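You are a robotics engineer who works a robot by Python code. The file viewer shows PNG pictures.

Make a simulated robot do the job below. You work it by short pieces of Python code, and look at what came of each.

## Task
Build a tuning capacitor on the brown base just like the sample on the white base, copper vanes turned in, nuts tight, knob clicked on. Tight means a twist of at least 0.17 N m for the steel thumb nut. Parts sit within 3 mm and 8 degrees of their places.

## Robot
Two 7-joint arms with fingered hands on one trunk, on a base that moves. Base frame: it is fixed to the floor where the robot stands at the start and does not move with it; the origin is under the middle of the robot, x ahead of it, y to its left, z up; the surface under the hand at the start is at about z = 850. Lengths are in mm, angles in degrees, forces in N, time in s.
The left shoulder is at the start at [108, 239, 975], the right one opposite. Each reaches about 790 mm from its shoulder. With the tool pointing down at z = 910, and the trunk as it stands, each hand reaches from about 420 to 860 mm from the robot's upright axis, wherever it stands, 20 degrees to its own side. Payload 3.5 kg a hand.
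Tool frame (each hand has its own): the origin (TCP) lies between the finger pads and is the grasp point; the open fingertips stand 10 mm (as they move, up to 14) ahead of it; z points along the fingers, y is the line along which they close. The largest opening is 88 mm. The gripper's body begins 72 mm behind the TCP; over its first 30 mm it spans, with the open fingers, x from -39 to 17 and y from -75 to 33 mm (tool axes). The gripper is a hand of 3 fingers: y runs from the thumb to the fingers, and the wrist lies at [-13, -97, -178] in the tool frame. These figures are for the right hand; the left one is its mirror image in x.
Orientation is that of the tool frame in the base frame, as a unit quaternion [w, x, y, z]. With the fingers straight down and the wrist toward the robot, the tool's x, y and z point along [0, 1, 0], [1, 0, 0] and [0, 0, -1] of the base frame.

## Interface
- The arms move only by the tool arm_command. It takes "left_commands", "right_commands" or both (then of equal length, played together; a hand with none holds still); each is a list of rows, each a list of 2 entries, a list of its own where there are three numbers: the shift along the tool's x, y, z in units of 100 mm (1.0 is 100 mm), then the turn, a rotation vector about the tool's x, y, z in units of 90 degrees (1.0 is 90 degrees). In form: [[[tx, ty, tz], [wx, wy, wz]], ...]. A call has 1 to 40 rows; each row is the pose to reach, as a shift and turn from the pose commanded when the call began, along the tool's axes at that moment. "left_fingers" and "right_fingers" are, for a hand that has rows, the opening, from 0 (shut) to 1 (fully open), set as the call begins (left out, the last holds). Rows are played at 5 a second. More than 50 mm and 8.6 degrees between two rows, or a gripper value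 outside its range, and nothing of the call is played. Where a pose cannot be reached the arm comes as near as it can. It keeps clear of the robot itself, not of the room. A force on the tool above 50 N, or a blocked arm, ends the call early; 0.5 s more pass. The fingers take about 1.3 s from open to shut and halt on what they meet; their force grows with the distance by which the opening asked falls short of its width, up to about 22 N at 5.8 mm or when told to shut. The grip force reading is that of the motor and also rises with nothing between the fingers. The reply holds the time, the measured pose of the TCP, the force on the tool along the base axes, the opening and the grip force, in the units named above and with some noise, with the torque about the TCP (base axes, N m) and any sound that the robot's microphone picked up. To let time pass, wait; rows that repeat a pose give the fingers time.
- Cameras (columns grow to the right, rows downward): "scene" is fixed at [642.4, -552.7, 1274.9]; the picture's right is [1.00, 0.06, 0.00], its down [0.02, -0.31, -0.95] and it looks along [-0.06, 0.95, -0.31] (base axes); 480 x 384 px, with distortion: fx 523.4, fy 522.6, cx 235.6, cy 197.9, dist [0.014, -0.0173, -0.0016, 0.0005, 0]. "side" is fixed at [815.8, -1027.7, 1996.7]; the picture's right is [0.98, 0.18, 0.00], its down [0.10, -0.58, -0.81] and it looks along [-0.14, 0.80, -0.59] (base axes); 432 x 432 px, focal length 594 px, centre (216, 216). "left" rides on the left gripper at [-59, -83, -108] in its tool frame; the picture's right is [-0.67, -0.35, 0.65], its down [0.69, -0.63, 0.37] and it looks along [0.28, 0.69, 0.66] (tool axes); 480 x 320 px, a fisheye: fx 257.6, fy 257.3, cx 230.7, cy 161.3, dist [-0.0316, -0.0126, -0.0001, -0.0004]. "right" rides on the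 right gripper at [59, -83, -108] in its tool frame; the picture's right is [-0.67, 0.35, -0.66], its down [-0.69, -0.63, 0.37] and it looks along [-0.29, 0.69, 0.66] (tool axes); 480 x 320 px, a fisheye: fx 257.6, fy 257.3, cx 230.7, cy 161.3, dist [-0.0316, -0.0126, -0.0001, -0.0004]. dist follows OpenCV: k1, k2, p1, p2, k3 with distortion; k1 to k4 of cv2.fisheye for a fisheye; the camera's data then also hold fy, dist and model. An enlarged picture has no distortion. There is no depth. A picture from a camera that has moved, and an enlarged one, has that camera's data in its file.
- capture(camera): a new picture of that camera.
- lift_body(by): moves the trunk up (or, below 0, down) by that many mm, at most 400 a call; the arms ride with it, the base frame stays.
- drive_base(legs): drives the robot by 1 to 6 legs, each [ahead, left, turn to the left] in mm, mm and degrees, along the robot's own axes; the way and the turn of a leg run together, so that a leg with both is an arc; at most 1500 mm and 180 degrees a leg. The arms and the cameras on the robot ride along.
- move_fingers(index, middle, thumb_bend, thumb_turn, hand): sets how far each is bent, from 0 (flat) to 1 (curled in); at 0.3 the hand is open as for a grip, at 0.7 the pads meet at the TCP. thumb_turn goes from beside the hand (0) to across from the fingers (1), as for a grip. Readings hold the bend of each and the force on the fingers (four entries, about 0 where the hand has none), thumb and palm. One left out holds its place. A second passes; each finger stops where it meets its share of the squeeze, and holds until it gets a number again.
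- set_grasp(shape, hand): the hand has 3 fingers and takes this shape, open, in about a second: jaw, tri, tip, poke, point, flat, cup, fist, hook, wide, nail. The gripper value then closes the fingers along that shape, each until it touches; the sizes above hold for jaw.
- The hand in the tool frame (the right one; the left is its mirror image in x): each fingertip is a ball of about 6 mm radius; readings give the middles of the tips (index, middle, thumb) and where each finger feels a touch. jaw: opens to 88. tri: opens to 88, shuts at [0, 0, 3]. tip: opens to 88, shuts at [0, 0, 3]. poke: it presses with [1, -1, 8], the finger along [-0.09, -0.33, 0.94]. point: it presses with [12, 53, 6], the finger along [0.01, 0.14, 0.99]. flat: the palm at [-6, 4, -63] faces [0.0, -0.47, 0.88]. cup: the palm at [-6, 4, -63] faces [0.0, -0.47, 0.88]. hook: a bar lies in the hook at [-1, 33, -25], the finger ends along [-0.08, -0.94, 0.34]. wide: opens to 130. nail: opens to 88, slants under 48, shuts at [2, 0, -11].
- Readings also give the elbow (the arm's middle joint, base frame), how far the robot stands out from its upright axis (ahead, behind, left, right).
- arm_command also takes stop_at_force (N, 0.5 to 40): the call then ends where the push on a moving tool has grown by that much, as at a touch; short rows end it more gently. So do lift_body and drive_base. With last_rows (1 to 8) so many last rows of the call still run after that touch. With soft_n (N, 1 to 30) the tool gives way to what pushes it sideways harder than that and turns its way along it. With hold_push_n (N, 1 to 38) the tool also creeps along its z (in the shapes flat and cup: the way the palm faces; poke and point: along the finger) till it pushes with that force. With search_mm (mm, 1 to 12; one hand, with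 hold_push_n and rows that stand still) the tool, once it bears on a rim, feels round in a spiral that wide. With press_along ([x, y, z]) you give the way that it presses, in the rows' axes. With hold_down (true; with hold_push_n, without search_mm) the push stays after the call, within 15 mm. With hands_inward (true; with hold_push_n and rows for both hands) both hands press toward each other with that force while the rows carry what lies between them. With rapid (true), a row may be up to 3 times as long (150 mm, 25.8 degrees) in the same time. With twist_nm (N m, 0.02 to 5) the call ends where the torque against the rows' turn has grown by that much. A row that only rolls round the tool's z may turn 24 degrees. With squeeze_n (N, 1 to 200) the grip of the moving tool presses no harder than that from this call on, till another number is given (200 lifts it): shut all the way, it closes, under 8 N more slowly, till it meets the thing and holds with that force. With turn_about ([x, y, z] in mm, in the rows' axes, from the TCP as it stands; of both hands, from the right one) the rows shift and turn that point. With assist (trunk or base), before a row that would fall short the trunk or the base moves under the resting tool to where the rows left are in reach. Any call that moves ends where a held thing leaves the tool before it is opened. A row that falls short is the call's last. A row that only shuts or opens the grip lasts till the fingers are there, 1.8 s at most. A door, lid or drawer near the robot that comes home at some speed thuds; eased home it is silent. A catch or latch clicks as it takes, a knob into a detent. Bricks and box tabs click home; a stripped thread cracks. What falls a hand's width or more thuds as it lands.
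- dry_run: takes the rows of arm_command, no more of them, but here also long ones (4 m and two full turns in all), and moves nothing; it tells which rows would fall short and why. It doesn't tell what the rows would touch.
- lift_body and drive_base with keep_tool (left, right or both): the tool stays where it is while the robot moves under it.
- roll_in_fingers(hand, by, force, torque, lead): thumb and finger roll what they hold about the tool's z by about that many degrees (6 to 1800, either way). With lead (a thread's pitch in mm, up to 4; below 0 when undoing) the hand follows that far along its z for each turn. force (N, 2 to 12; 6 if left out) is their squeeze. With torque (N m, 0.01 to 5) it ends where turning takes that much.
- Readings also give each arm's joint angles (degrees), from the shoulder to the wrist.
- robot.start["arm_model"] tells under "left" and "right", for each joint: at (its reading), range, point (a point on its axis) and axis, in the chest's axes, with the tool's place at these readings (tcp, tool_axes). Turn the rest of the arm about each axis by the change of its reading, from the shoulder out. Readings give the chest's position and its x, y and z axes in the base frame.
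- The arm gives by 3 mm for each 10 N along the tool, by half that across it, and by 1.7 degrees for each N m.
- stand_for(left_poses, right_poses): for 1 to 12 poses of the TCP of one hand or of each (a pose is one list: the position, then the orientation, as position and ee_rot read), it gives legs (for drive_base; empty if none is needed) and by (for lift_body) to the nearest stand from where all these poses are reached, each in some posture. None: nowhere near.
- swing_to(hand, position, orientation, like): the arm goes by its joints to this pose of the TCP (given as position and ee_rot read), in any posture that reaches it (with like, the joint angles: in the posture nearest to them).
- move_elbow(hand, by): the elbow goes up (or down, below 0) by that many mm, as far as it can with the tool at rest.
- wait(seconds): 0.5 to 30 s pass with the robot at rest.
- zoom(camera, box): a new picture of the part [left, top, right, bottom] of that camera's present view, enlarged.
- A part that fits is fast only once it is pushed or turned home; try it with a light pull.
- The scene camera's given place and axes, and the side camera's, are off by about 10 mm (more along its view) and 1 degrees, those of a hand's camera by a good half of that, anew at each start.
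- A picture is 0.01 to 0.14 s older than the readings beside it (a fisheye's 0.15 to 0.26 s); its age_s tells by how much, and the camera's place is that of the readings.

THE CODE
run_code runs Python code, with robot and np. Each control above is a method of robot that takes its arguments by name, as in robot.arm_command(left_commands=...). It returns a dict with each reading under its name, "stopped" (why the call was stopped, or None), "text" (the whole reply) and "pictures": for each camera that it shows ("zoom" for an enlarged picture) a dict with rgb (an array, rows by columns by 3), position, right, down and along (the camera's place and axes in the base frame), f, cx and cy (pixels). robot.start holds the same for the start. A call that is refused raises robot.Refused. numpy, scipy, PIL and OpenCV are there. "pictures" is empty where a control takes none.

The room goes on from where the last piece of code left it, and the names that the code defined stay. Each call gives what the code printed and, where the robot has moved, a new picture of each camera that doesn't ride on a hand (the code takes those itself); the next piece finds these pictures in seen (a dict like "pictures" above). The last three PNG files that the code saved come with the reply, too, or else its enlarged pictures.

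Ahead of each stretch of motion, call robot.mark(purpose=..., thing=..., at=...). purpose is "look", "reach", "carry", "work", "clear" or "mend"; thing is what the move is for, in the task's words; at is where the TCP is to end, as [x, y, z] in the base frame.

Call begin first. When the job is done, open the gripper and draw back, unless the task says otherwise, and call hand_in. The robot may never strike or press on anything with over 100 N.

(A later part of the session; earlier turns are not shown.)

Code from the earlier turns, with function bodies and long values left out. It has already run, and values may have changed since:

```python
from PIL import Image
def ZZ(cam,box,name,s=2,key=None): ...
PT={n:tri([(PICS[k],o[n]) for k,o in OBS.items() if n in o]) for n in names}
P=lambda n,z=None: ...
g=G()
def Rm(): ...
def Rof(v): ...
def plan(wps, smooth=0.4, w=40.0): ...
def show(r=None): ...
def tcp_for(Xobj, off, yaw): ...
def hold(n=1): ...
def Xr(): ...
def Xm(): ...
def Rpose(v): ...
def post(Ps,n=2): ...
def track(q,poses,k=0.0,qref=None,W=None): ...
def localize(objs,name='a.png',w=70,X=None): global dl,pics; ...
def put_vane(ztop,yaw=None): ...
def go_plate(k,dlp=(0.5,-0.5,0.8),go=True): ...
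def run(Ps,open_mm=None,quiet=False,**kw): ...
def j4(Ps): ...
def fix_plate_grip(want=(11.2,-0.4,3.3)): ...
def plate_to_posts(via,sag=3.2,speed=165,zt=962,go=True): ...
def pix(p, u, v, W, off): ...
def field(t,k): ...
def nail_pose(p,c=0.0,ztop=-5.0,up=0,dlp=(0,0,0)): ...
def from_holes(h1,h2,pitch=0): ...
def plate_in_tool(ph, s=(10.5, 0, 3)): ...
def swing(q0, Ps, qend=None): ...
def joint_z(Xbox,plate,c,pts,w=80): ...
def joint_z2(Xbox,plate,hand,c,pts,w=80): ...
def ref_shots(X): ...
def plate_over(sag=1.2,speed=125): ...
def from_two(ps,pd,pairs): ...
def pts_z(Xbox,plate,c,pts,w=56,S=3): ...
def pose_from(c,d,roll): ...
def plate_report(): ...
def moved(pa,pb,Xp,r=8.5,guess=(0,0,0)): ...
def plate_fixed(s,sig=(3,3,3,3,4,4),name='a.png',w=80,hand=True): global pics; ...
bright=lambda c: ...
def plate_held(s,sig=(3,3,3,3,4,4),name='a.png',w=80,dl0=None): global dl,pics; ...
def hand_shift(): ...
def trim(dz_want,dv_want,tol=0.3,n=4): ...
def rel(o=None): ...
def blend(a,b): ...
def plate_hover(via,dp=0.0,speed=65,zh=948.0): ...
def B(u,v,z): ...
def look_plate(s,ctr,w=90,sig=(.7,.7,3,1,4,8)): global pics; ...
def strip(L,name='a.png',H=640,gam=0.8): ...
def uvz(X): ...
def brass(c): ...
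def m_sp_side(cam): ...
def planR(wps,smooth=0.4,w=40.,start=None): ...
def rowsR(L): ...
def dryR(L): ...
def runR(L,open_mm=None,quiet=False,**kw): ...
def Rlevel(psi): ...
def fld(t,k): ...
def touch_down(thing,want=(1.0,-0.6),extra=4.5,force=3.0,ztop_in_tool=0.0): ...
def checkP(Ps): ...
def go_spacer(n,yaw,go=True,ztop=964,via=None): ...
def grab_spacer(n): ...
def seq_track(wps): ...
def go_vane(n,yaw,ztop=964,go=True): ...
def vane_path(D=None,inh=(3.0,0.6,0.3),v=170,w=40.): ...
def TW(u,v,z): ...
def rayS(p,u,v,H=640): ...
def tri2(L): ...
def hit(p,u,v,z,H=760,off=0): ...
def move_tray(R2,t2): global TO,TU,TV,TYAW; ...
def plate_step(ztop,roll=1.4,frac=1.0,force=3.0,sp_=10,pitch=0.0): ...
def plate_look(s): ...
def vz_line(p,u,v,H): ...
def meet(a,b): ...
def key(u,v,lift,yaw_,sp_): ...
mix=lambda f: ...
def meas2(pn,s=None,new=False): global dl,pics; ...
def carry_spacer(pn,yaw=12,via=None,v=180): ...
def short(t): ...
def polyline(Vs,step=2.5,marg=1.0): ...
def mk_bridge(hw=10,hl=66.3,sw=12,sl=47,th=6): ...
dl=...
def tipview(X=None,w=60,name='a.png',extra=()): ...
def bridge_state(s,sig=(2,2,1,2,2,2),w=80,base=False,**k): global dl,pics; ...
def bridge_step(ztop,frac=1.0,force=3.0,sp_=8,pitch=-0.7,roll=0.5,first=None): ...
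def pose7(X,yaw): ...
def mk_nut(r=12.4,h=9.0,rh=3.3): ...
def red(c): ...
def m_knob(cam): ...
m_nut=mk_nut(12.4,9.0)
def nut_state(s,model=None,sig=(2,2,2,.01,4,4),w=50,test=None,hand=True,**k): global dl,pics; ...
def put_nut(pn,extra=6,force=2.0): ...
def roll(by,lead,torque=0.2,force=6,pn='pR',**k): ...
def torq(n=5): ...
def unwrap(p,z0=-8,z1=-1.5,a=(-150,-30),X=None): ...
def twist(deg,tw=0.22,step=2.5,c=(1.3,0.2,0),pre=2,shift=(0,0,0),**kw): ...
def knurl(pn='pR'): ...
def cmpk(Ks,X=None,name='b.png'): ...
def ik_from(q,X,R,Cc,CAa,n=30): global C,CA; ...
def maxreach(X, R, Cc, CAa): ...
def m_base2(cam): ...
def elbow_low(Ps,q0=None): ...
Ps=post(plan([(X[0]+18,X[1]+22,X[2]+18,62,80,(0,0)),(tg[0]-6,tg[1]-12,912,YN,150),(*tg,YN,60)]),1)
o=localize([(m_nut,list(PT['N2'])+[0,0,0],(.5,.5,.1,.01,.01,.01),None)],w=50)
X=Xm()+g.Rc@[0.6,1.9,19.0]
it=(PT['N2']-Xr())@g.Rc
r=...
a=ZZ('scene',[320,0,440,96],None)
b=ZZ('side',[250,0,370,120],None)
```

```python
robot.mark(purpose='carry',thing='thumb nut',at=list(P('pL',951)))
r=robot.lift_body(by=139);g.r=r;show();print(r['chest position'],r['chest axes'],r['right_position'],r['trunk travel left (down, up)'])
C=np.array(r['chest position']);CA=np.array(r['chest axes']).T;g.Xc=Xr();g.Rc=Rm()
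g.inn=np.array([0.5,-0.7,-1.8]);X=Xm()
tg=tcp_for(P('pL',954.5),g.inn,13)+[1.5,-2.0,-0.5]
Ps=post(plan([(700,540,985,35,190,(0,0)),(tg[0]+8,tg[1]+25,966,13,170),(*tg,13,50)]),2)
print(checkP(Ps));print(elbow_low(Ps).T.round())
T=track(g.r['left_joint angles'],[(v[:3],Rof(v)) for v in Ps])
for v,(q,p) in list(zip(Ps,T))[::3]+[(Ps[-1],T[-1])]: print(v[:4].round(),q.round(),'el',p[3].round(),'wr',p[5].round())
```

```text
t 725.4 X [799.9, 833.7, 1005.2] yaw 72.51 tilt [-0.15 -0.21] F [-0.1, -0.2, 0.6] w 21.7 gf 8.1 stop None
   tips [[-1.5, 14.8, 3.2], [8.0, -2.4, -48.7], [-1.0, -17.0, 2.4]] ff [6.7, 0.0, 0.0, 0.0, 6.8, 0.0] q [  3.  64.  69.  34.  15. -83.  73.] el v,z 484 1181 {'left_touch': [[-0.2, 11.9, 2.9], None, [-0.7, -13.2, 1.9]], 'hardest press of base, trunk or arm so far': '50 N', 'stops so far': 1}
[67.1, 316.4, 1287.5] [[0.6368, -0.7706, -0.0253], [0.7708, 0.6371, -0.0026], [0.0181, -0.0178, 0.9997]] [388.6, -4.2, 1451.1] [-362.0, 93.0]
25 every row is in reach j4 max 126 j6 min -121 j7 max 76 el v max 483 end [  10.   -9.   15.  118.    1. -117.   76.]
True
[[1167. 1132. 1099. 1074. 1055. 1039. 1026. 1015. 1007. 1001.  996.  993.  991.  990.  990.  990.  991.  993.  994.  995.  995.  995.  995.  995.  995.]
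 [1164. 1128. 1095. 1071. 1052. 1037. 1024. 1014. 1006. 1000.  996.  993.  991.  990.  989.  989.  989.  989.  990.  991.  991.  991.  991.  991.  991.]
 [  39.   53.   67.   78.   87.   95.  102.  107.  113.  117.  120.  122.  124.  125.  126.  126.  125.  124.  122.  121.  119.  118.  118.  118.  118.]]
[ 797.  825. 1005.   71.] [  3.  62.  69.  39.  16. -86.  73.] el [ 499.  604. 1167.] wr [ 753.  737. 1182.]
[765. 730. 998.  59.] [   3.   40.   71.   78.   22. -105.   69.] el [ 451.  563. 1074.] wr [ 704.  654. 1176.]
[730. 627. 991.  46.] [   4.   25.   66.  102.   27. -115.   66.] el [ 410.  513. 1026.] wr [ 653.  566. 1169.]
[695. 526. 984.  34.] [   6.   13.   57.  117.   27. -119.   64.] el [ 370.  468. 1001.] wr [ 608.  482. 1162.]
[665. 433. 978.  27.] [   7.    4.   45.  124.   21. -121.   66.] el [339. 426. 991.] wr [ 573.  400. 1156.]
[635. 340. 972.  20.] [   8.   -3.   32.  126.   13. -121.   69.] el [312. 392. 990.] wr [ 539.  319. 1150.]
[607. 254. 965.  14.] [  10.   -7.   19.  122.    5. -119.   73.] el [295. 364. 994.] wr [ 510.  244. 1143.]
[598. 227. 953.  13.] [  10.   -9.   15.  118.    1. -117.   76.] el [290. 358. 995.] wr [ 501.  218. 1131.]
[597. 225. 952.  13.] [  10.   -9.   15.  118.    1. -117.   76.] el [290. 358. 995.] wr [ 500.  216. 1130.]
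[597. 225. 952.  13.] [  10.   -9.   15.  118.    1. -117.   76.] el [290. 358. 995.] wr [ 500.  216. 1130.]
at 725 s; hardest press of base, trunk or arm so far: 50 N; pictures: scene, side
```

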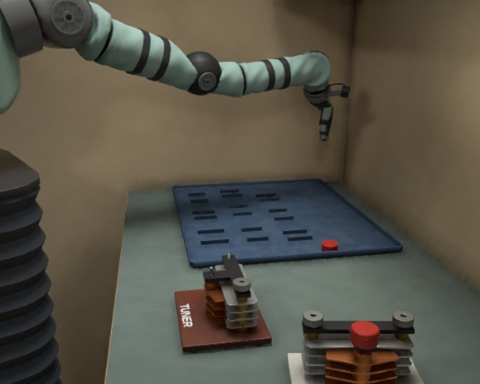

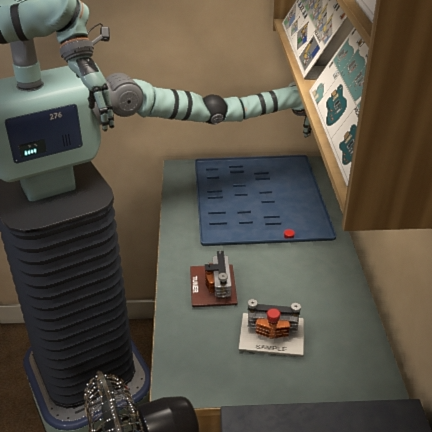

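```python
robot.mark(purpose='carry',thing='thumb nut',at=list(tg))
r=run(Ps)
ob=nut_state(list(Xr()+g.Rc@g.inn)+[0,0,0],sig=(3,3,3,.01,5,5),ranges=(4,2.5,1.5,1,.7,.5))
g.bot=ob[:3]+Rpose(ob)@[0,0,-13];print('post-bottom',P('pL')-g.bot)
```

```text
t 731.2 X [600.7, 222.9, 950.9] yaw 13.40 tilt [ 0.18 -0.14] F [0.4, 0.0, -0.1] w 21.6 gf 7.8 stop None
   tips [[-1.5, 14.8, 3.2], [8.0, -2.4, -48.7], [-1.0, -17.0, 2.4]] ff [6.6, 0.0, 0.1, 0.0, 6.5, 0.0] q [   8.    5.    6.  118.   18. -129.   96.] el v,z 321 995 {'left_mean force': [0.06, -0.15, -0.38], 'left_touch': [[-1.1, 12.1, 3.3], None, [-1.3, -13.4, 1.5]], 'right_mean force': [0.0, 0.17, -0.13], "left joints allow a turn about the tool's z of": [340.0, -40.0], 'hardest press of base, trunk or arm so far': '50 N', 'stops so far': 1}
   cmd [597.29 225.12 952.2 ] reading-cmd [ 3.41 -2.22 -1.3 ]
thing [599.47 223.44 952.49  -0.    -0.82  -0.12] sd [0.06 0.2  0.12 0.01 0.31 0.44] hand [ 1.57 -1.9   1.16] reading [ 3.41 -2.22 -1.3 ] [('left', 0, 69, 76), ('scene', 0, 69, 79), ('side', 0, 56, 80)]
  in tool (reading) [ 0.8  -1.08 -1.59] (hand cam) [0.08 0.64 0.87]
post-bottom [-4.5   4.2  -3.22]
at 731 s; hardest press of base, trunk or arm so far: 50 N; pictures: scene, side, a.png
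```

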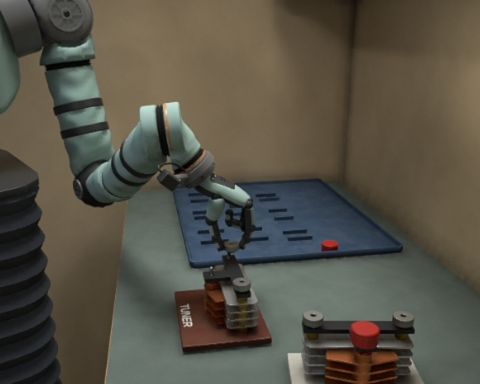

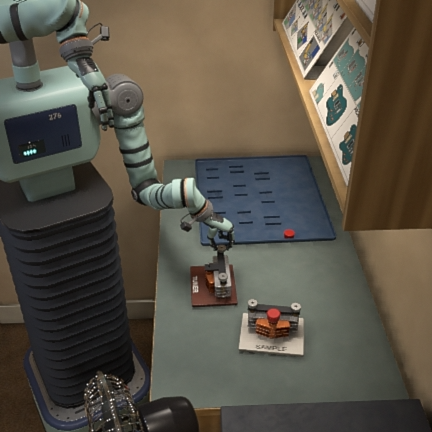

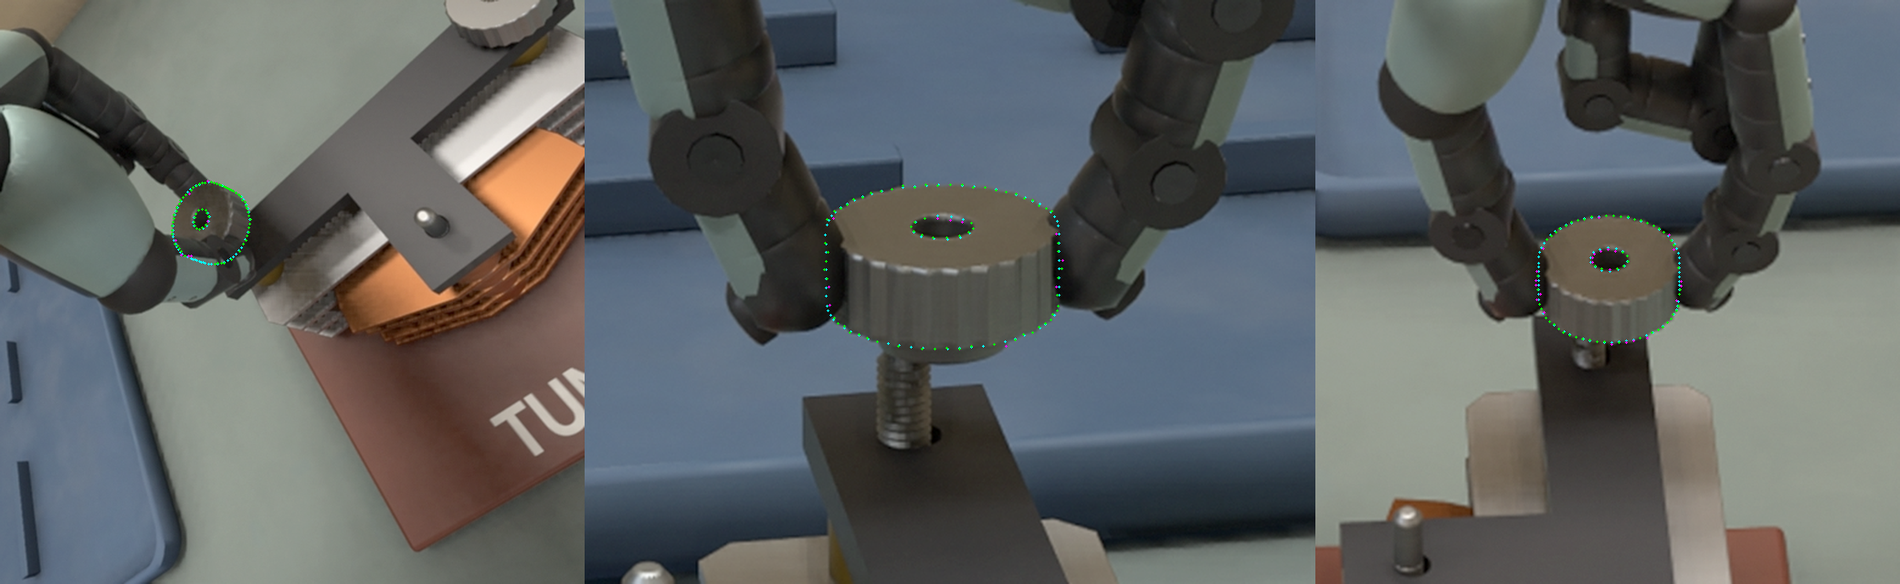

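```python
g.bot=g.bot+[0,0.3,0]
put_nut('pL',extra=6.2)
```

```text
t 734.7 X [595.2, 226.9, 941.4] yaw 13.40 tilt [ 0.02 -0.16] F [-0.4, -1.3, -1.6] w 19.9 gf 7.6 stop stopped in row 14 (left hand): the force on the tool changed by as much as was asked; the commanded pose now lies on the row's line, as far along as the tool got
   tips [[-0.6, 15.9, 4.1], [8.0, -2.4, -48.7], [0.4, -15.7, 2.0]] ff [6.2, 0.0, 0.0, 0.0, 7.2, 0.0] q [   6.   10.    1.  118.   24. -132.  104.] el v,z 345 996 {'left_touch': [[-0.4, 12.1, 3.3], None, [-1.2, -12.9, 1.9]], "left joints allow a turn about the tool's z of": [340.0, -40.0], 'hardest press of base, trunk or arm so far': '50 N', 'stops so far': 1, 'stopped in row 14 (left hand)': "the force on the tool changed by as much as was asked; the commanded pose now lies on the row's line, as far along as the tool got"}
   cmd [595.2 226.9 941.4] reading-cmd [ 2.41 -2.12 -1.38]
thing [595.04 227.27 943.35  -0.     0.27   0.08] sd [0.07 0.23 0.13 0.01 0.31 0.48] hand [ 2.57 -2.1   1.29] reading [ 3.41 -2.22 -1.3 ] [('left', 0, 67, 76), ('scene', 0, 72, 82), ('side', 0, 51, 82)]
  in tool (reading) [ 0.39 -0.08 -1.95] (hand cam) [0.09 0.72 0.64]
post-bottom [-0.03  0.13  5.93]
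at 735 s; hardest press of base, trunk or arm so far: 50 N; pictures: scene, side, a.png
```

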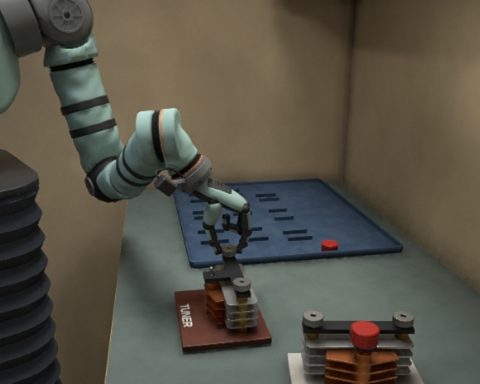

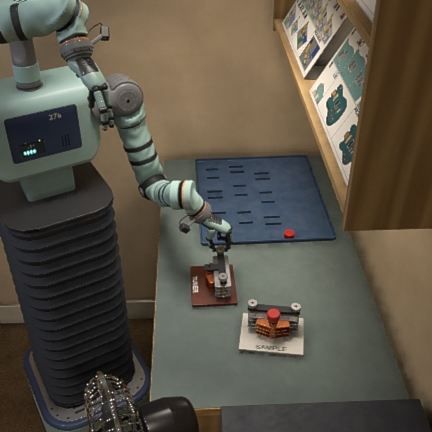

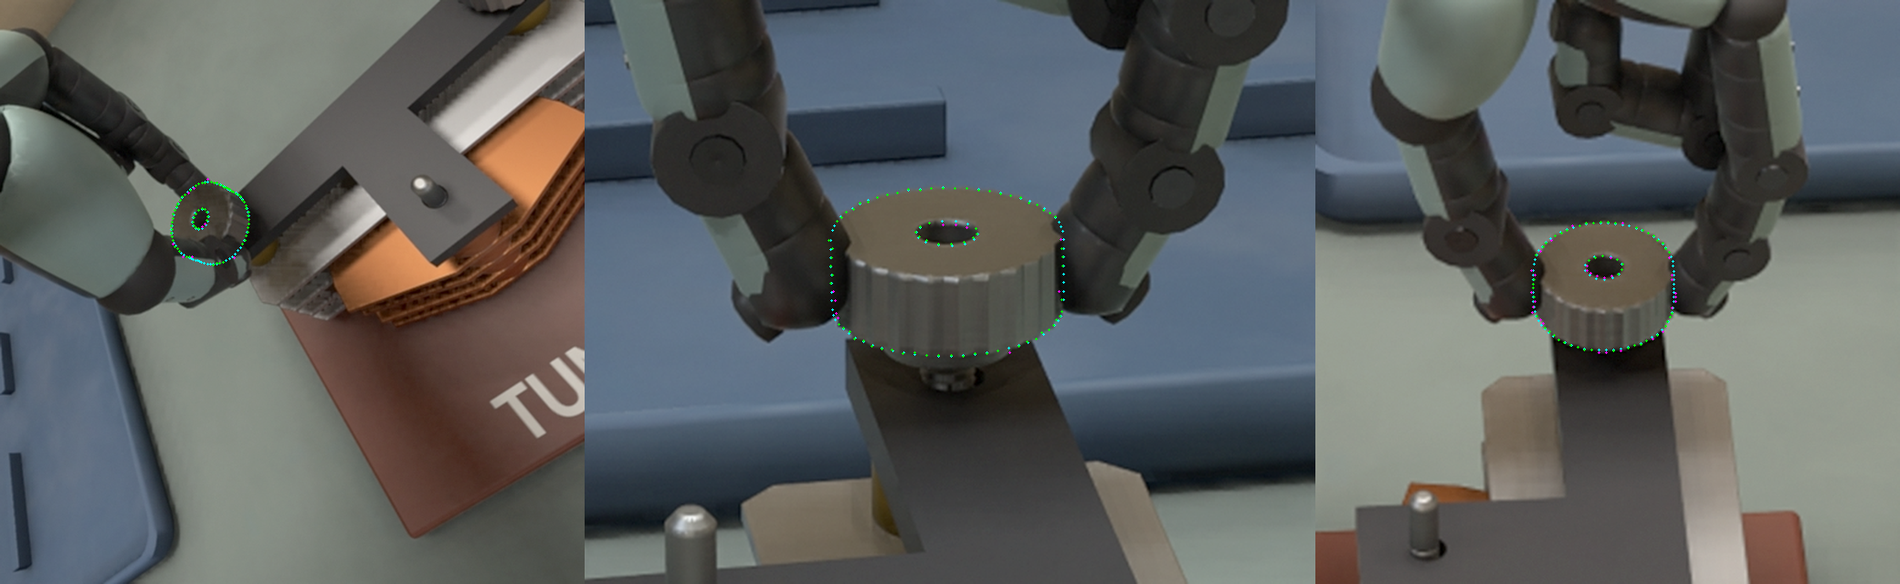

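```python
r=roll(1000,1.1,torque=None,pn='pL')
```

```text
t 788.2 X [595.7, 226.9, 939.0] yaw 13.40 tilt [ 0.18 -0.14] F [-0.6, 1.0, 0.1] w 28.8 gf 0.1 stop None
   tips [[-1.3, 20.6, 4.2], [6.5, -1.9, -42.8], [0.4, -20.6, 1.5]] ff [0.0, 0.1, 0.0, 0.1, 0.0, 0.0] q [   6.   11.    1.  118.   24. -131.  104.] el v,z 344 995 {'hardest press of base, trunk or arm so far': '50 N', 'stops so far': 1, 'fingers rolled': 999.0, 'strokes': 27}
torque [-0.03, 0.0, -0.01]
time_s: 788.2
hardest press of base, trunk or arm so far: 50 N
stops so far: 1
fingers rolled: 999.0
strokes: 27
thing [595.14 227.13 939.66  -0.     0.28  -0.02] sd [0.05 0.2  0.12 0.01 0.3  0.42] hand [ 2.37 -1.85  1.41] reading [ 3.41 -2.22 -1.3 ] [('left', 0, 65, 71), ('scene', 0, 84, 90), ('side', 0, 72, 90)]
  in tool (reading) [ 0.35 -0.49 -0.66] (hand cam) [-0.24  0.44  2.05]
sank 3.683693403322195
at 788 s; hardest press of base, trunk or arm so far: 50 N; pictures: scene, side, a.png
```

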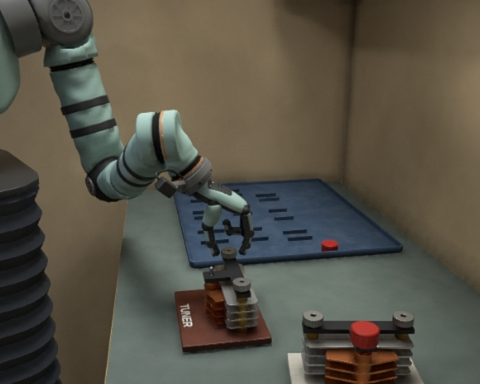

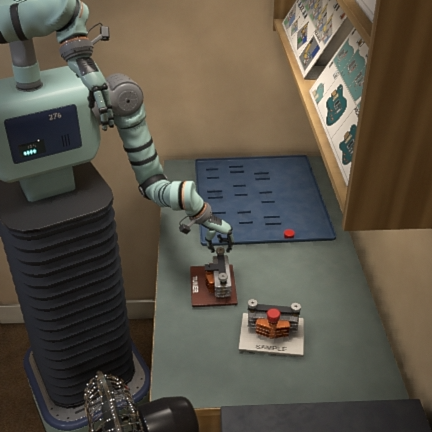

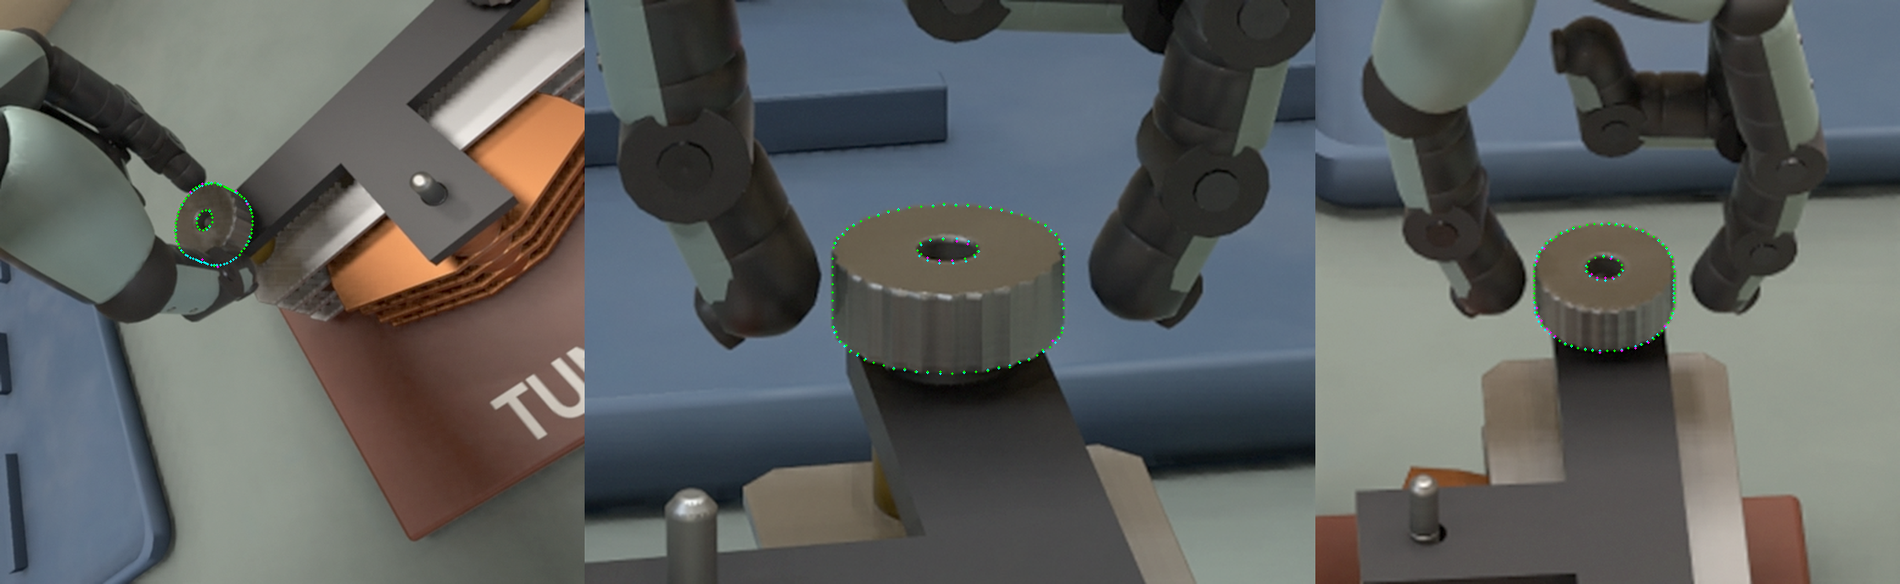

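```python
r=roll(160,1.4,torque=None,pn='pL')
```

```text
t 801.2 X [596.9, 226.4, 939.5] yaw 13.40 tilt [ 0.18 -0.14] F [0.3, -0.6, 0.0] w 31.4 gf 0.1 stop it turns too hard, or the strokes slip, at about 0.12 N m
   tips [[-4.0, 20.4, 2.4], [7.0, -3.1, -42.4], [1.9, -21.4, 1.8]] ff [0.1, 0.0, 0.0, 0.0, 0.1, 0.0] q [   6.   11.    1.  118.   24. -131.  104.] el v,z 347 996 {'left_mean force': [-0.25, -0.03, -0.06], 'right_mean force': [-0.05, 0.19, 0.07], 'hardest press of base, trunk or arm so far': '50 N', 'stops so far': 1, 'fingers rolled': 147.0, 'strokes': 5}
torque [0.01, 0.03, 0.02]
time_s: 801.2
hardest press of base, trunk or arm so far: 50 N
stops so far: 1
fingers rolled: 147.0
strokes: 5
stopped: it turns too hard, or the strokes slip, at about 0.12 N m
thing [595.14 227.11 939.31   0.     0.14  -0.16] sd [0.05 0.2  0.12 0.01 0.3  0.42] hand [ 6.6   0.42 -4.21] reading [ 3.41 -2.22 -1.3 ] [('left', 0, 28, 54), ('scene', 0, 88, 90), ('side', 0, 80, 90)]
  in tool (reading) [ 1.09 -1.56  0.19] (hand cam) [-0.77 -5.25 -2.72]
sank 0.3515467548737661
at 801 s; hardest press of base, trunk or arm so far: 50 N; pictures: scene, side, a.png
```

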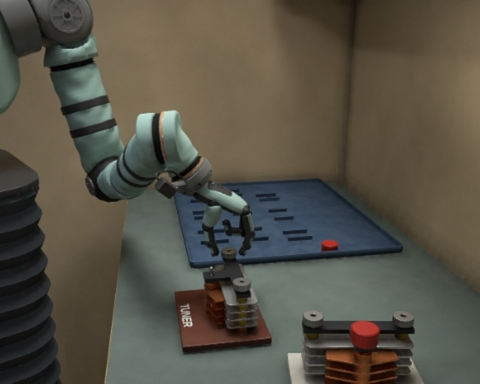

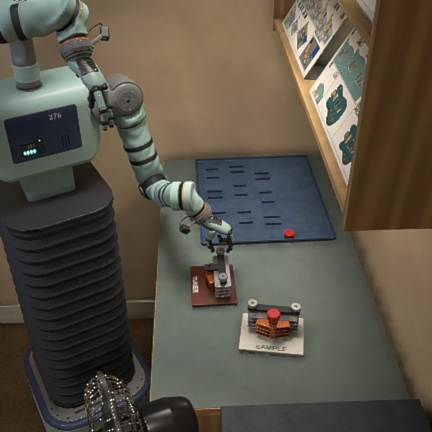

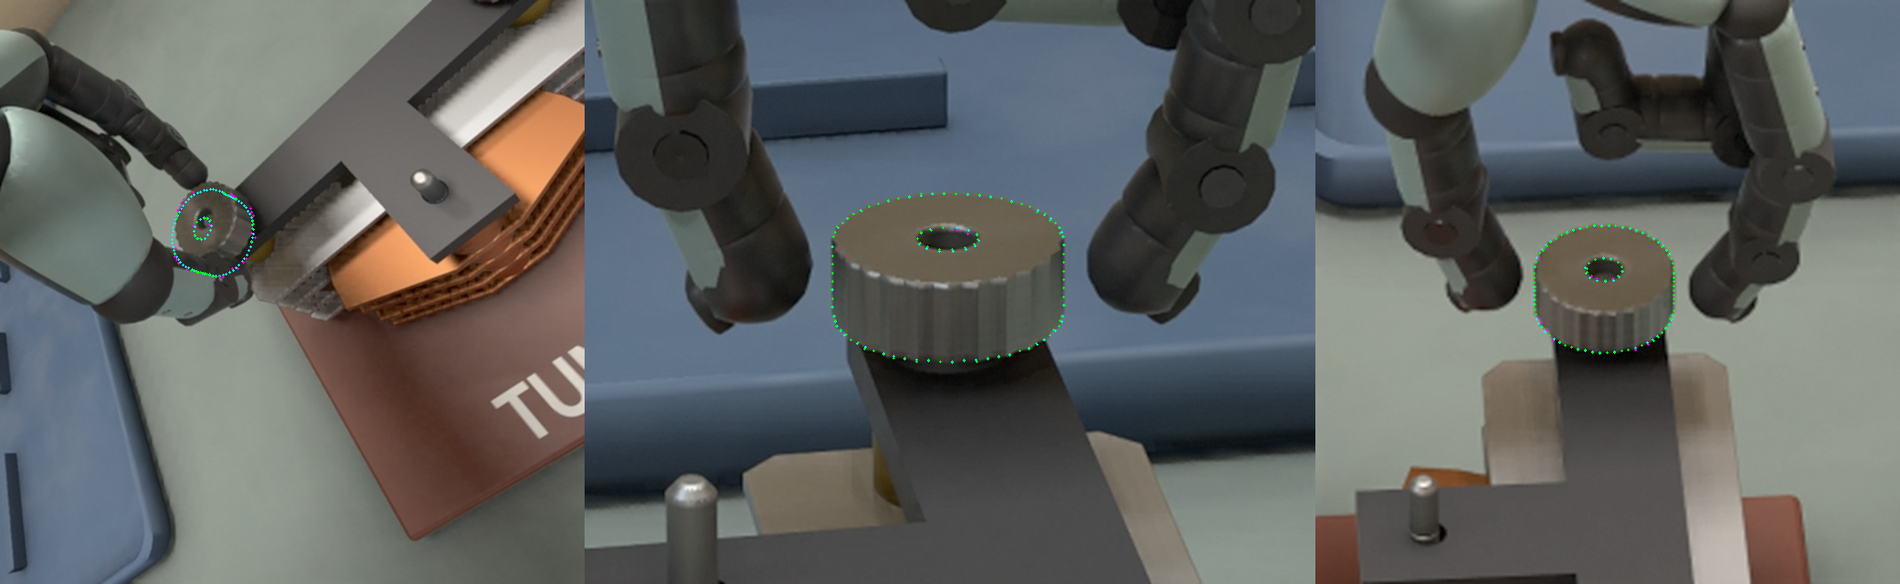

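```python
robot.mark(purpose='reach',thing='thumb nut',at=list(Xr()-[0,0,1.5]))
r=robot.set_grasp(shape='jaw',hand='left');g.r=r;show()
X=Xm()+g.Rc@[-0.9,-0.8,1.6]
r=run(post(plan([(*X,None,5)],smooth=0.2),2),open_mm=31)
NL=np.array([595.14,227.2,939.3]);print('nut in tool by reading',(NL-Xr())@g.Rc)
tipview(w=50,name='b.png')
```

```text
t 802.1 X [596.6, 226.5, 939.6] yaw 13.40 tilt [ 0.18 -0.14] F [0.3, -0.5, 0.2] w 79.0 gf 0.0 stop None
   tips [[-4.8, 47.4, 3.0], [8.7, 47.9, 3.8], [0.2, -48.0, 2.7]] ff [0.0, 0.1, 0.0, 0.0, 0.1, 0.0] q [   6.   11.    1.  118.   24. -131.  104.] el v,z 347 996 {'hardest press of base, trunk or arm so far': '50 N', 'stops so far': 1}
t 804.8 X [595.5, 226.5, 937.1] yaw 13.40 tilt [ 0.18 -0.14] F [-0.4, 0.2, 0.4] w 28.7 gf 0.1 stop None
   tips [[-5.1, 21.9, 4.3], [8.8, 21.8, 3.9], [0.3, -22.2, 3.0]] ff [0.1, 0.0, 0.1, 0.0, 0.0, 0.0] q [   6.   13.   -1.  117.   27. -132.  107.] el v,z 350 999 {'left_mean force': [-0.1, 0.27, 0.23], 'right_mean force': [-0.17, 0.0, -0.28], "left joints allow a turn about the tool's z of": [340.0, -50.0], 'hardest press of base, trunk or arm so far': '50 N', 'stops so far': 1}
   cmd [592.91 227.57 939.2 ] reading-cmd [ 2.59 -1.07 -2.1 ]
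nut in tool by reading [ 0.76 -0.19 -2.2 ]
at 805 s; hardest press of base, trunk or arm so far: 50 N; pictures: scene, side, b.png
```

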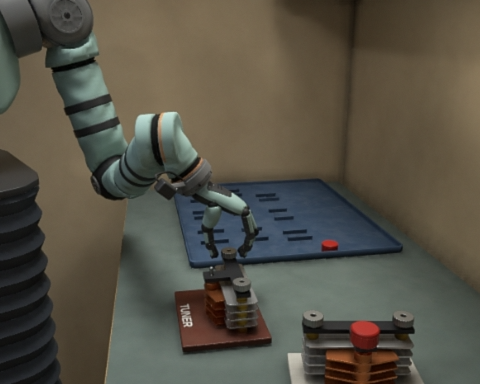

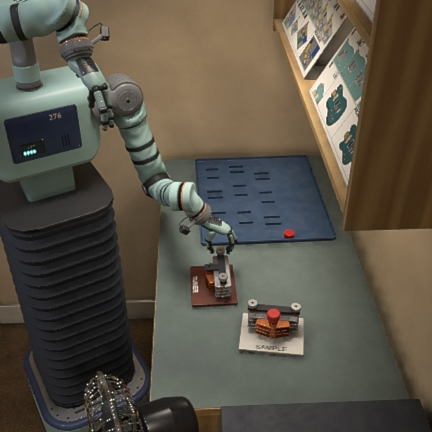

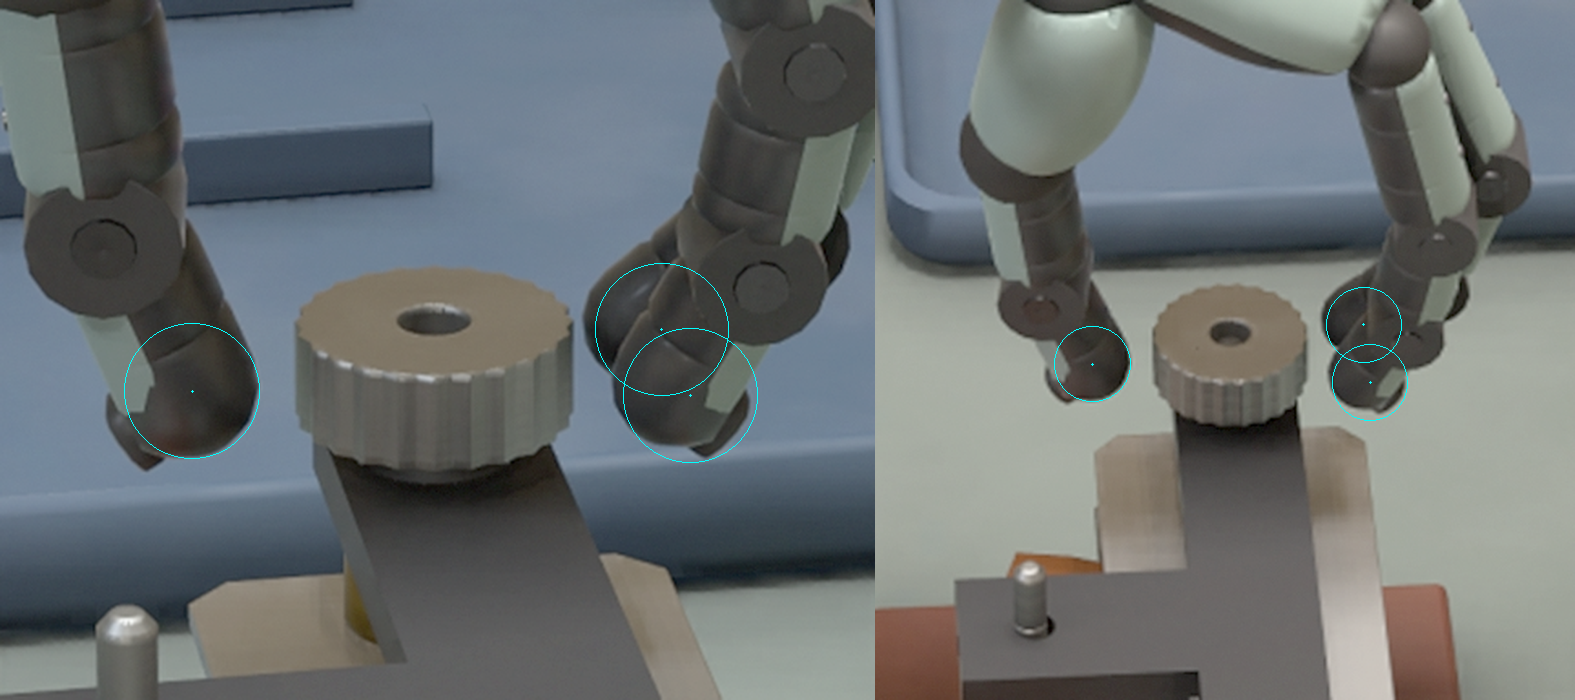

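```python
robot.mark(purpose='work',thing='thumb nut',at=list(Xr()))
K0=knurl('pL')
r=twist(42.5,tw=0.21,pre=4,c=(1.2,0.1,0),open_mm=0,squeeze_n=200)
K1=knurl('pL');torq(4)
```

```text
t 811.9 X [593.3, 224.6, 937.1] yaw -28.92 tilt [-0.1  -0.06] F [-1.6, -6.5, -0.6] w 13.8 gf 21.8 stop None
   tips [[-7.2, 12.3, 3.4], [9.0, 14.7, 4.0], [-0.9, -13.4, 2.5]] ff [12.9, 11.8, 0.0, 0.0, 22.6, 0.0] q [ -3.  38.  -6. 123.  44. -98.  74.] el v,z 444 1049 {'left_touch': [[-4.7, 9.7, 2.8], [7.1, 12.6, 4.1], [-0.3, -11.5, 2.0]], "left joints allow a turn about the tool's z of": [300.0, -90.0], 'hardest press of base, trunk or arm so far': '50 N', 'stops so far': 1}
   cmd [592.06 227.76 939.2 ] reading-cmd [ 1.24 -3.16 -2.1 ]
turned 42.31354240396635 torque [-0.03, -0.02, 0.18]
Tz [0.11 0.15 0.15 0.16] mean [ 0.01 -0.03  0.14] F [-1.75 -5.43 -0.01]
at 814 s; hardest press of base, trunk or arm so far: 50 N; pictures: scene, side, a.png
```

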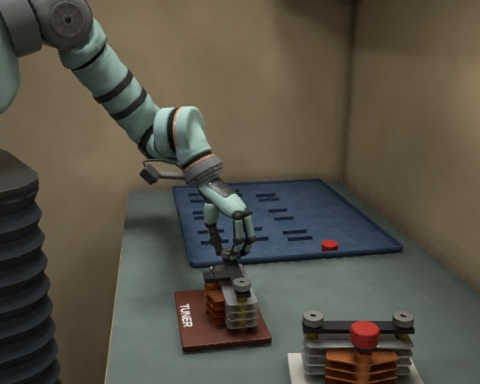

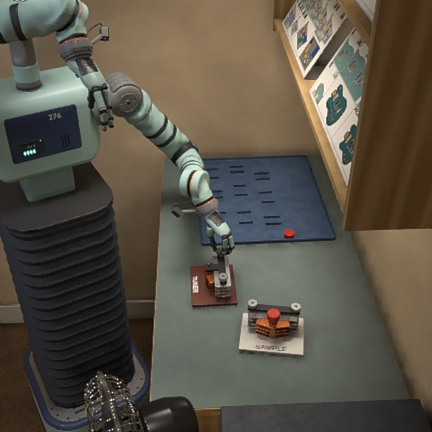

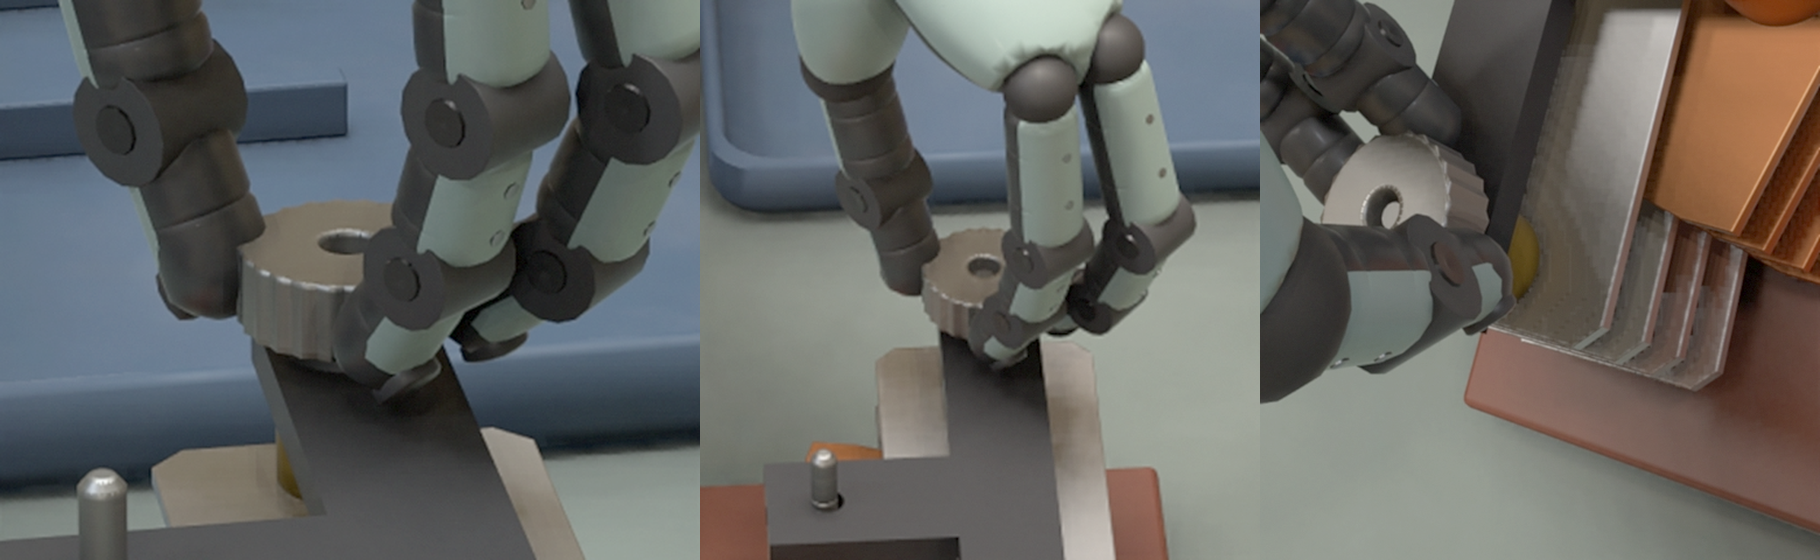

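```python
r=twist(18,tw=0.11,step=2.25,pre=0,c=(2.6,0.1,0))
K2=knurl('pL');torq(5);cmpk([K0,K1,K2],X=NL)
```

```text
t 815.8 X [592.9, 225.3, 936.3] yaw -46.67 tilt [0.11 0.04] F [-1.3, -8.0, 0.0] w 14.2 gf 21.6 stop None
   tips [[-7.2, 12.3, 3.4], [7.5, 15.3, 4.6], [-0.9, -13.4, 2.5]] ff [14.2, 12.8, 0.0, 0.1, 21.9, 0.1] q [ -4.  47.  -6. 121.  52. -82.  54.] el v,z 466 1076 {'left_touch': [[-5.3, 9.6, 2.9], [6.8, 11.8, 4.2], [1.1, -10.8, 2.1]], "left joints allow a turn about the tool's z of": [280.0, -110.0], 'hardest press of base, trunk or arm so far': '50 N', 'stops so far': 1}
   cmd [591.44 228.29 939.2 ] reading-cmd [ 1.46 -2.99 -2.9 ]
turned 17.756133320372243 torque [-0.05, -0.02, 0.2]
Tz [0.17 0.12 0.13 0.11 0.08] mean [-0.03 -0.01  0.12] F [-2.35 -7.76  0.08]
at 819 s; hardest press of base, trunk or arm so far: 50 N; pictures: scene, side, a.png, b.png
```

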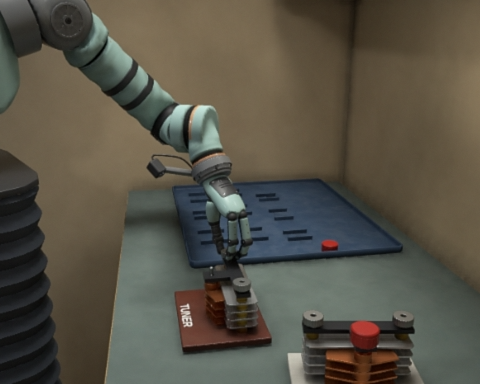

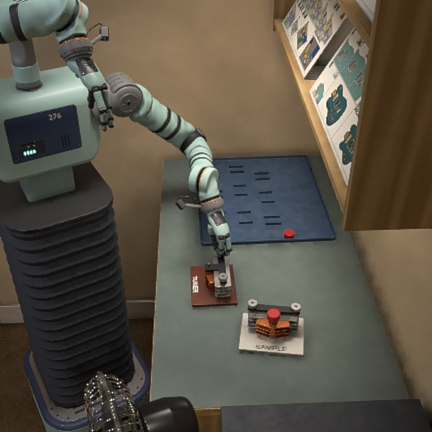

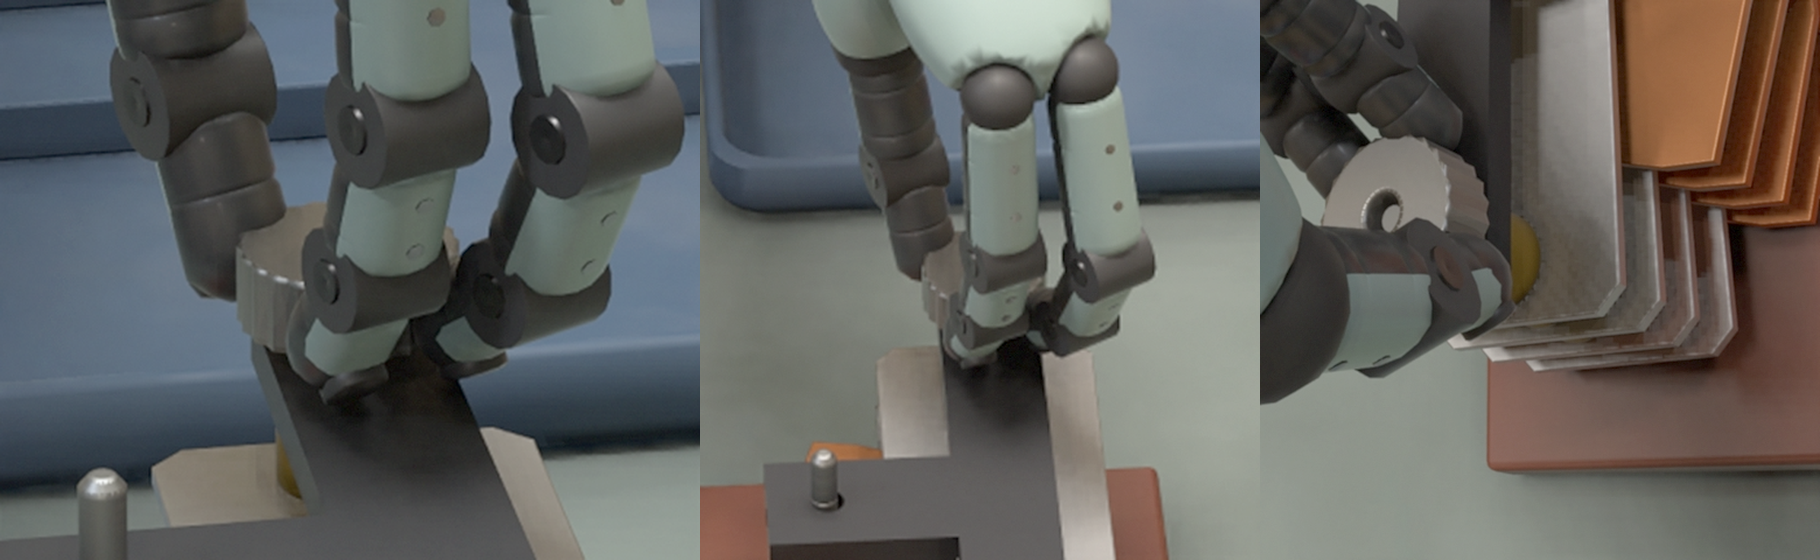

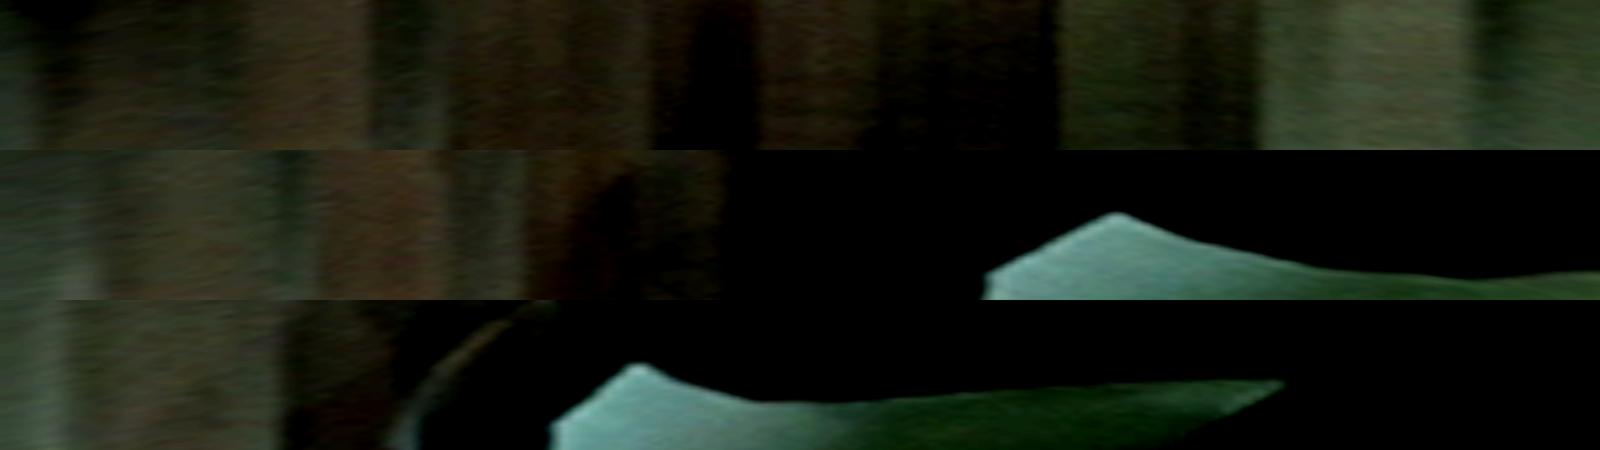

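```python
b=torq(5)[2];K3=knurl('pL')
r=twist(22.5,tw=max(0.05,0.25-b),step=1.25,pre=0,c=(2.6,0.1,0))
K4=knurl('pL');torq(5);K5=knurl('pL')
ims=[np.array(Image.fromarray((255*(K[2]['rgb']/255.)**0.65).astype(np.uint8)).crop((20,60,230,250)).resize((420,380),Image.LANCZOS)) for K in (K1,K2,K3,K4,K5)]
Image.fromarray(np.hstack(ims)).save('b.png');print(K1[2]['rgb'].shape)
```

```text
Tz [0.11 0.09 0.11 0.09 0.06] mean [-0.04  0.01  0.09] F [-2.42 -7.69 -0.1 ]
t 826.2 X [590.7, 226.2, 936.5] yaw -69.38 tilt [-0.02  0.11] F [-7.2, -4.3, -0.3] w 14.1 gf 21.8 stop None
   tips [[-5.0, 5.4, 0.9], [9.1, 16.6, 2.6], [0.0, -10.7, 0.7]] ff [5.3, 13.4, 0.0, 0.0, 17.9, 0.1] q [ -4.  56.  -7. 116.  69. -67.  24.] el v,z 478 1112 {'left_touch': [[-1.1, 5.3, 1.4], [8.8, 14.0, 3.6], [1.8, -8.5, 1.8]], "left joints allow a turn about the tool's z of": [260.0, -140.0], 'hardest press of base, trunk or arm so far': '50 N', 'stops so far': 1}
   cmd [590.95 229.18 939.2 ] reading-cmd [-0.25 -2.98 -2.7 ]
turned 22.450769979679535 torque [-0.04, 0.02, 0.09]
Tz [-0.01 -0.04 -0.15 -0.09 -0.09] mean [-0.04  0.02 -0.08] F [-6.97 -5.14  0.02]
(480, 480, 3)
at 829 s; hardest press of base, trunk or arm so far: 50 N; pictures: scene, side, a.png
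```

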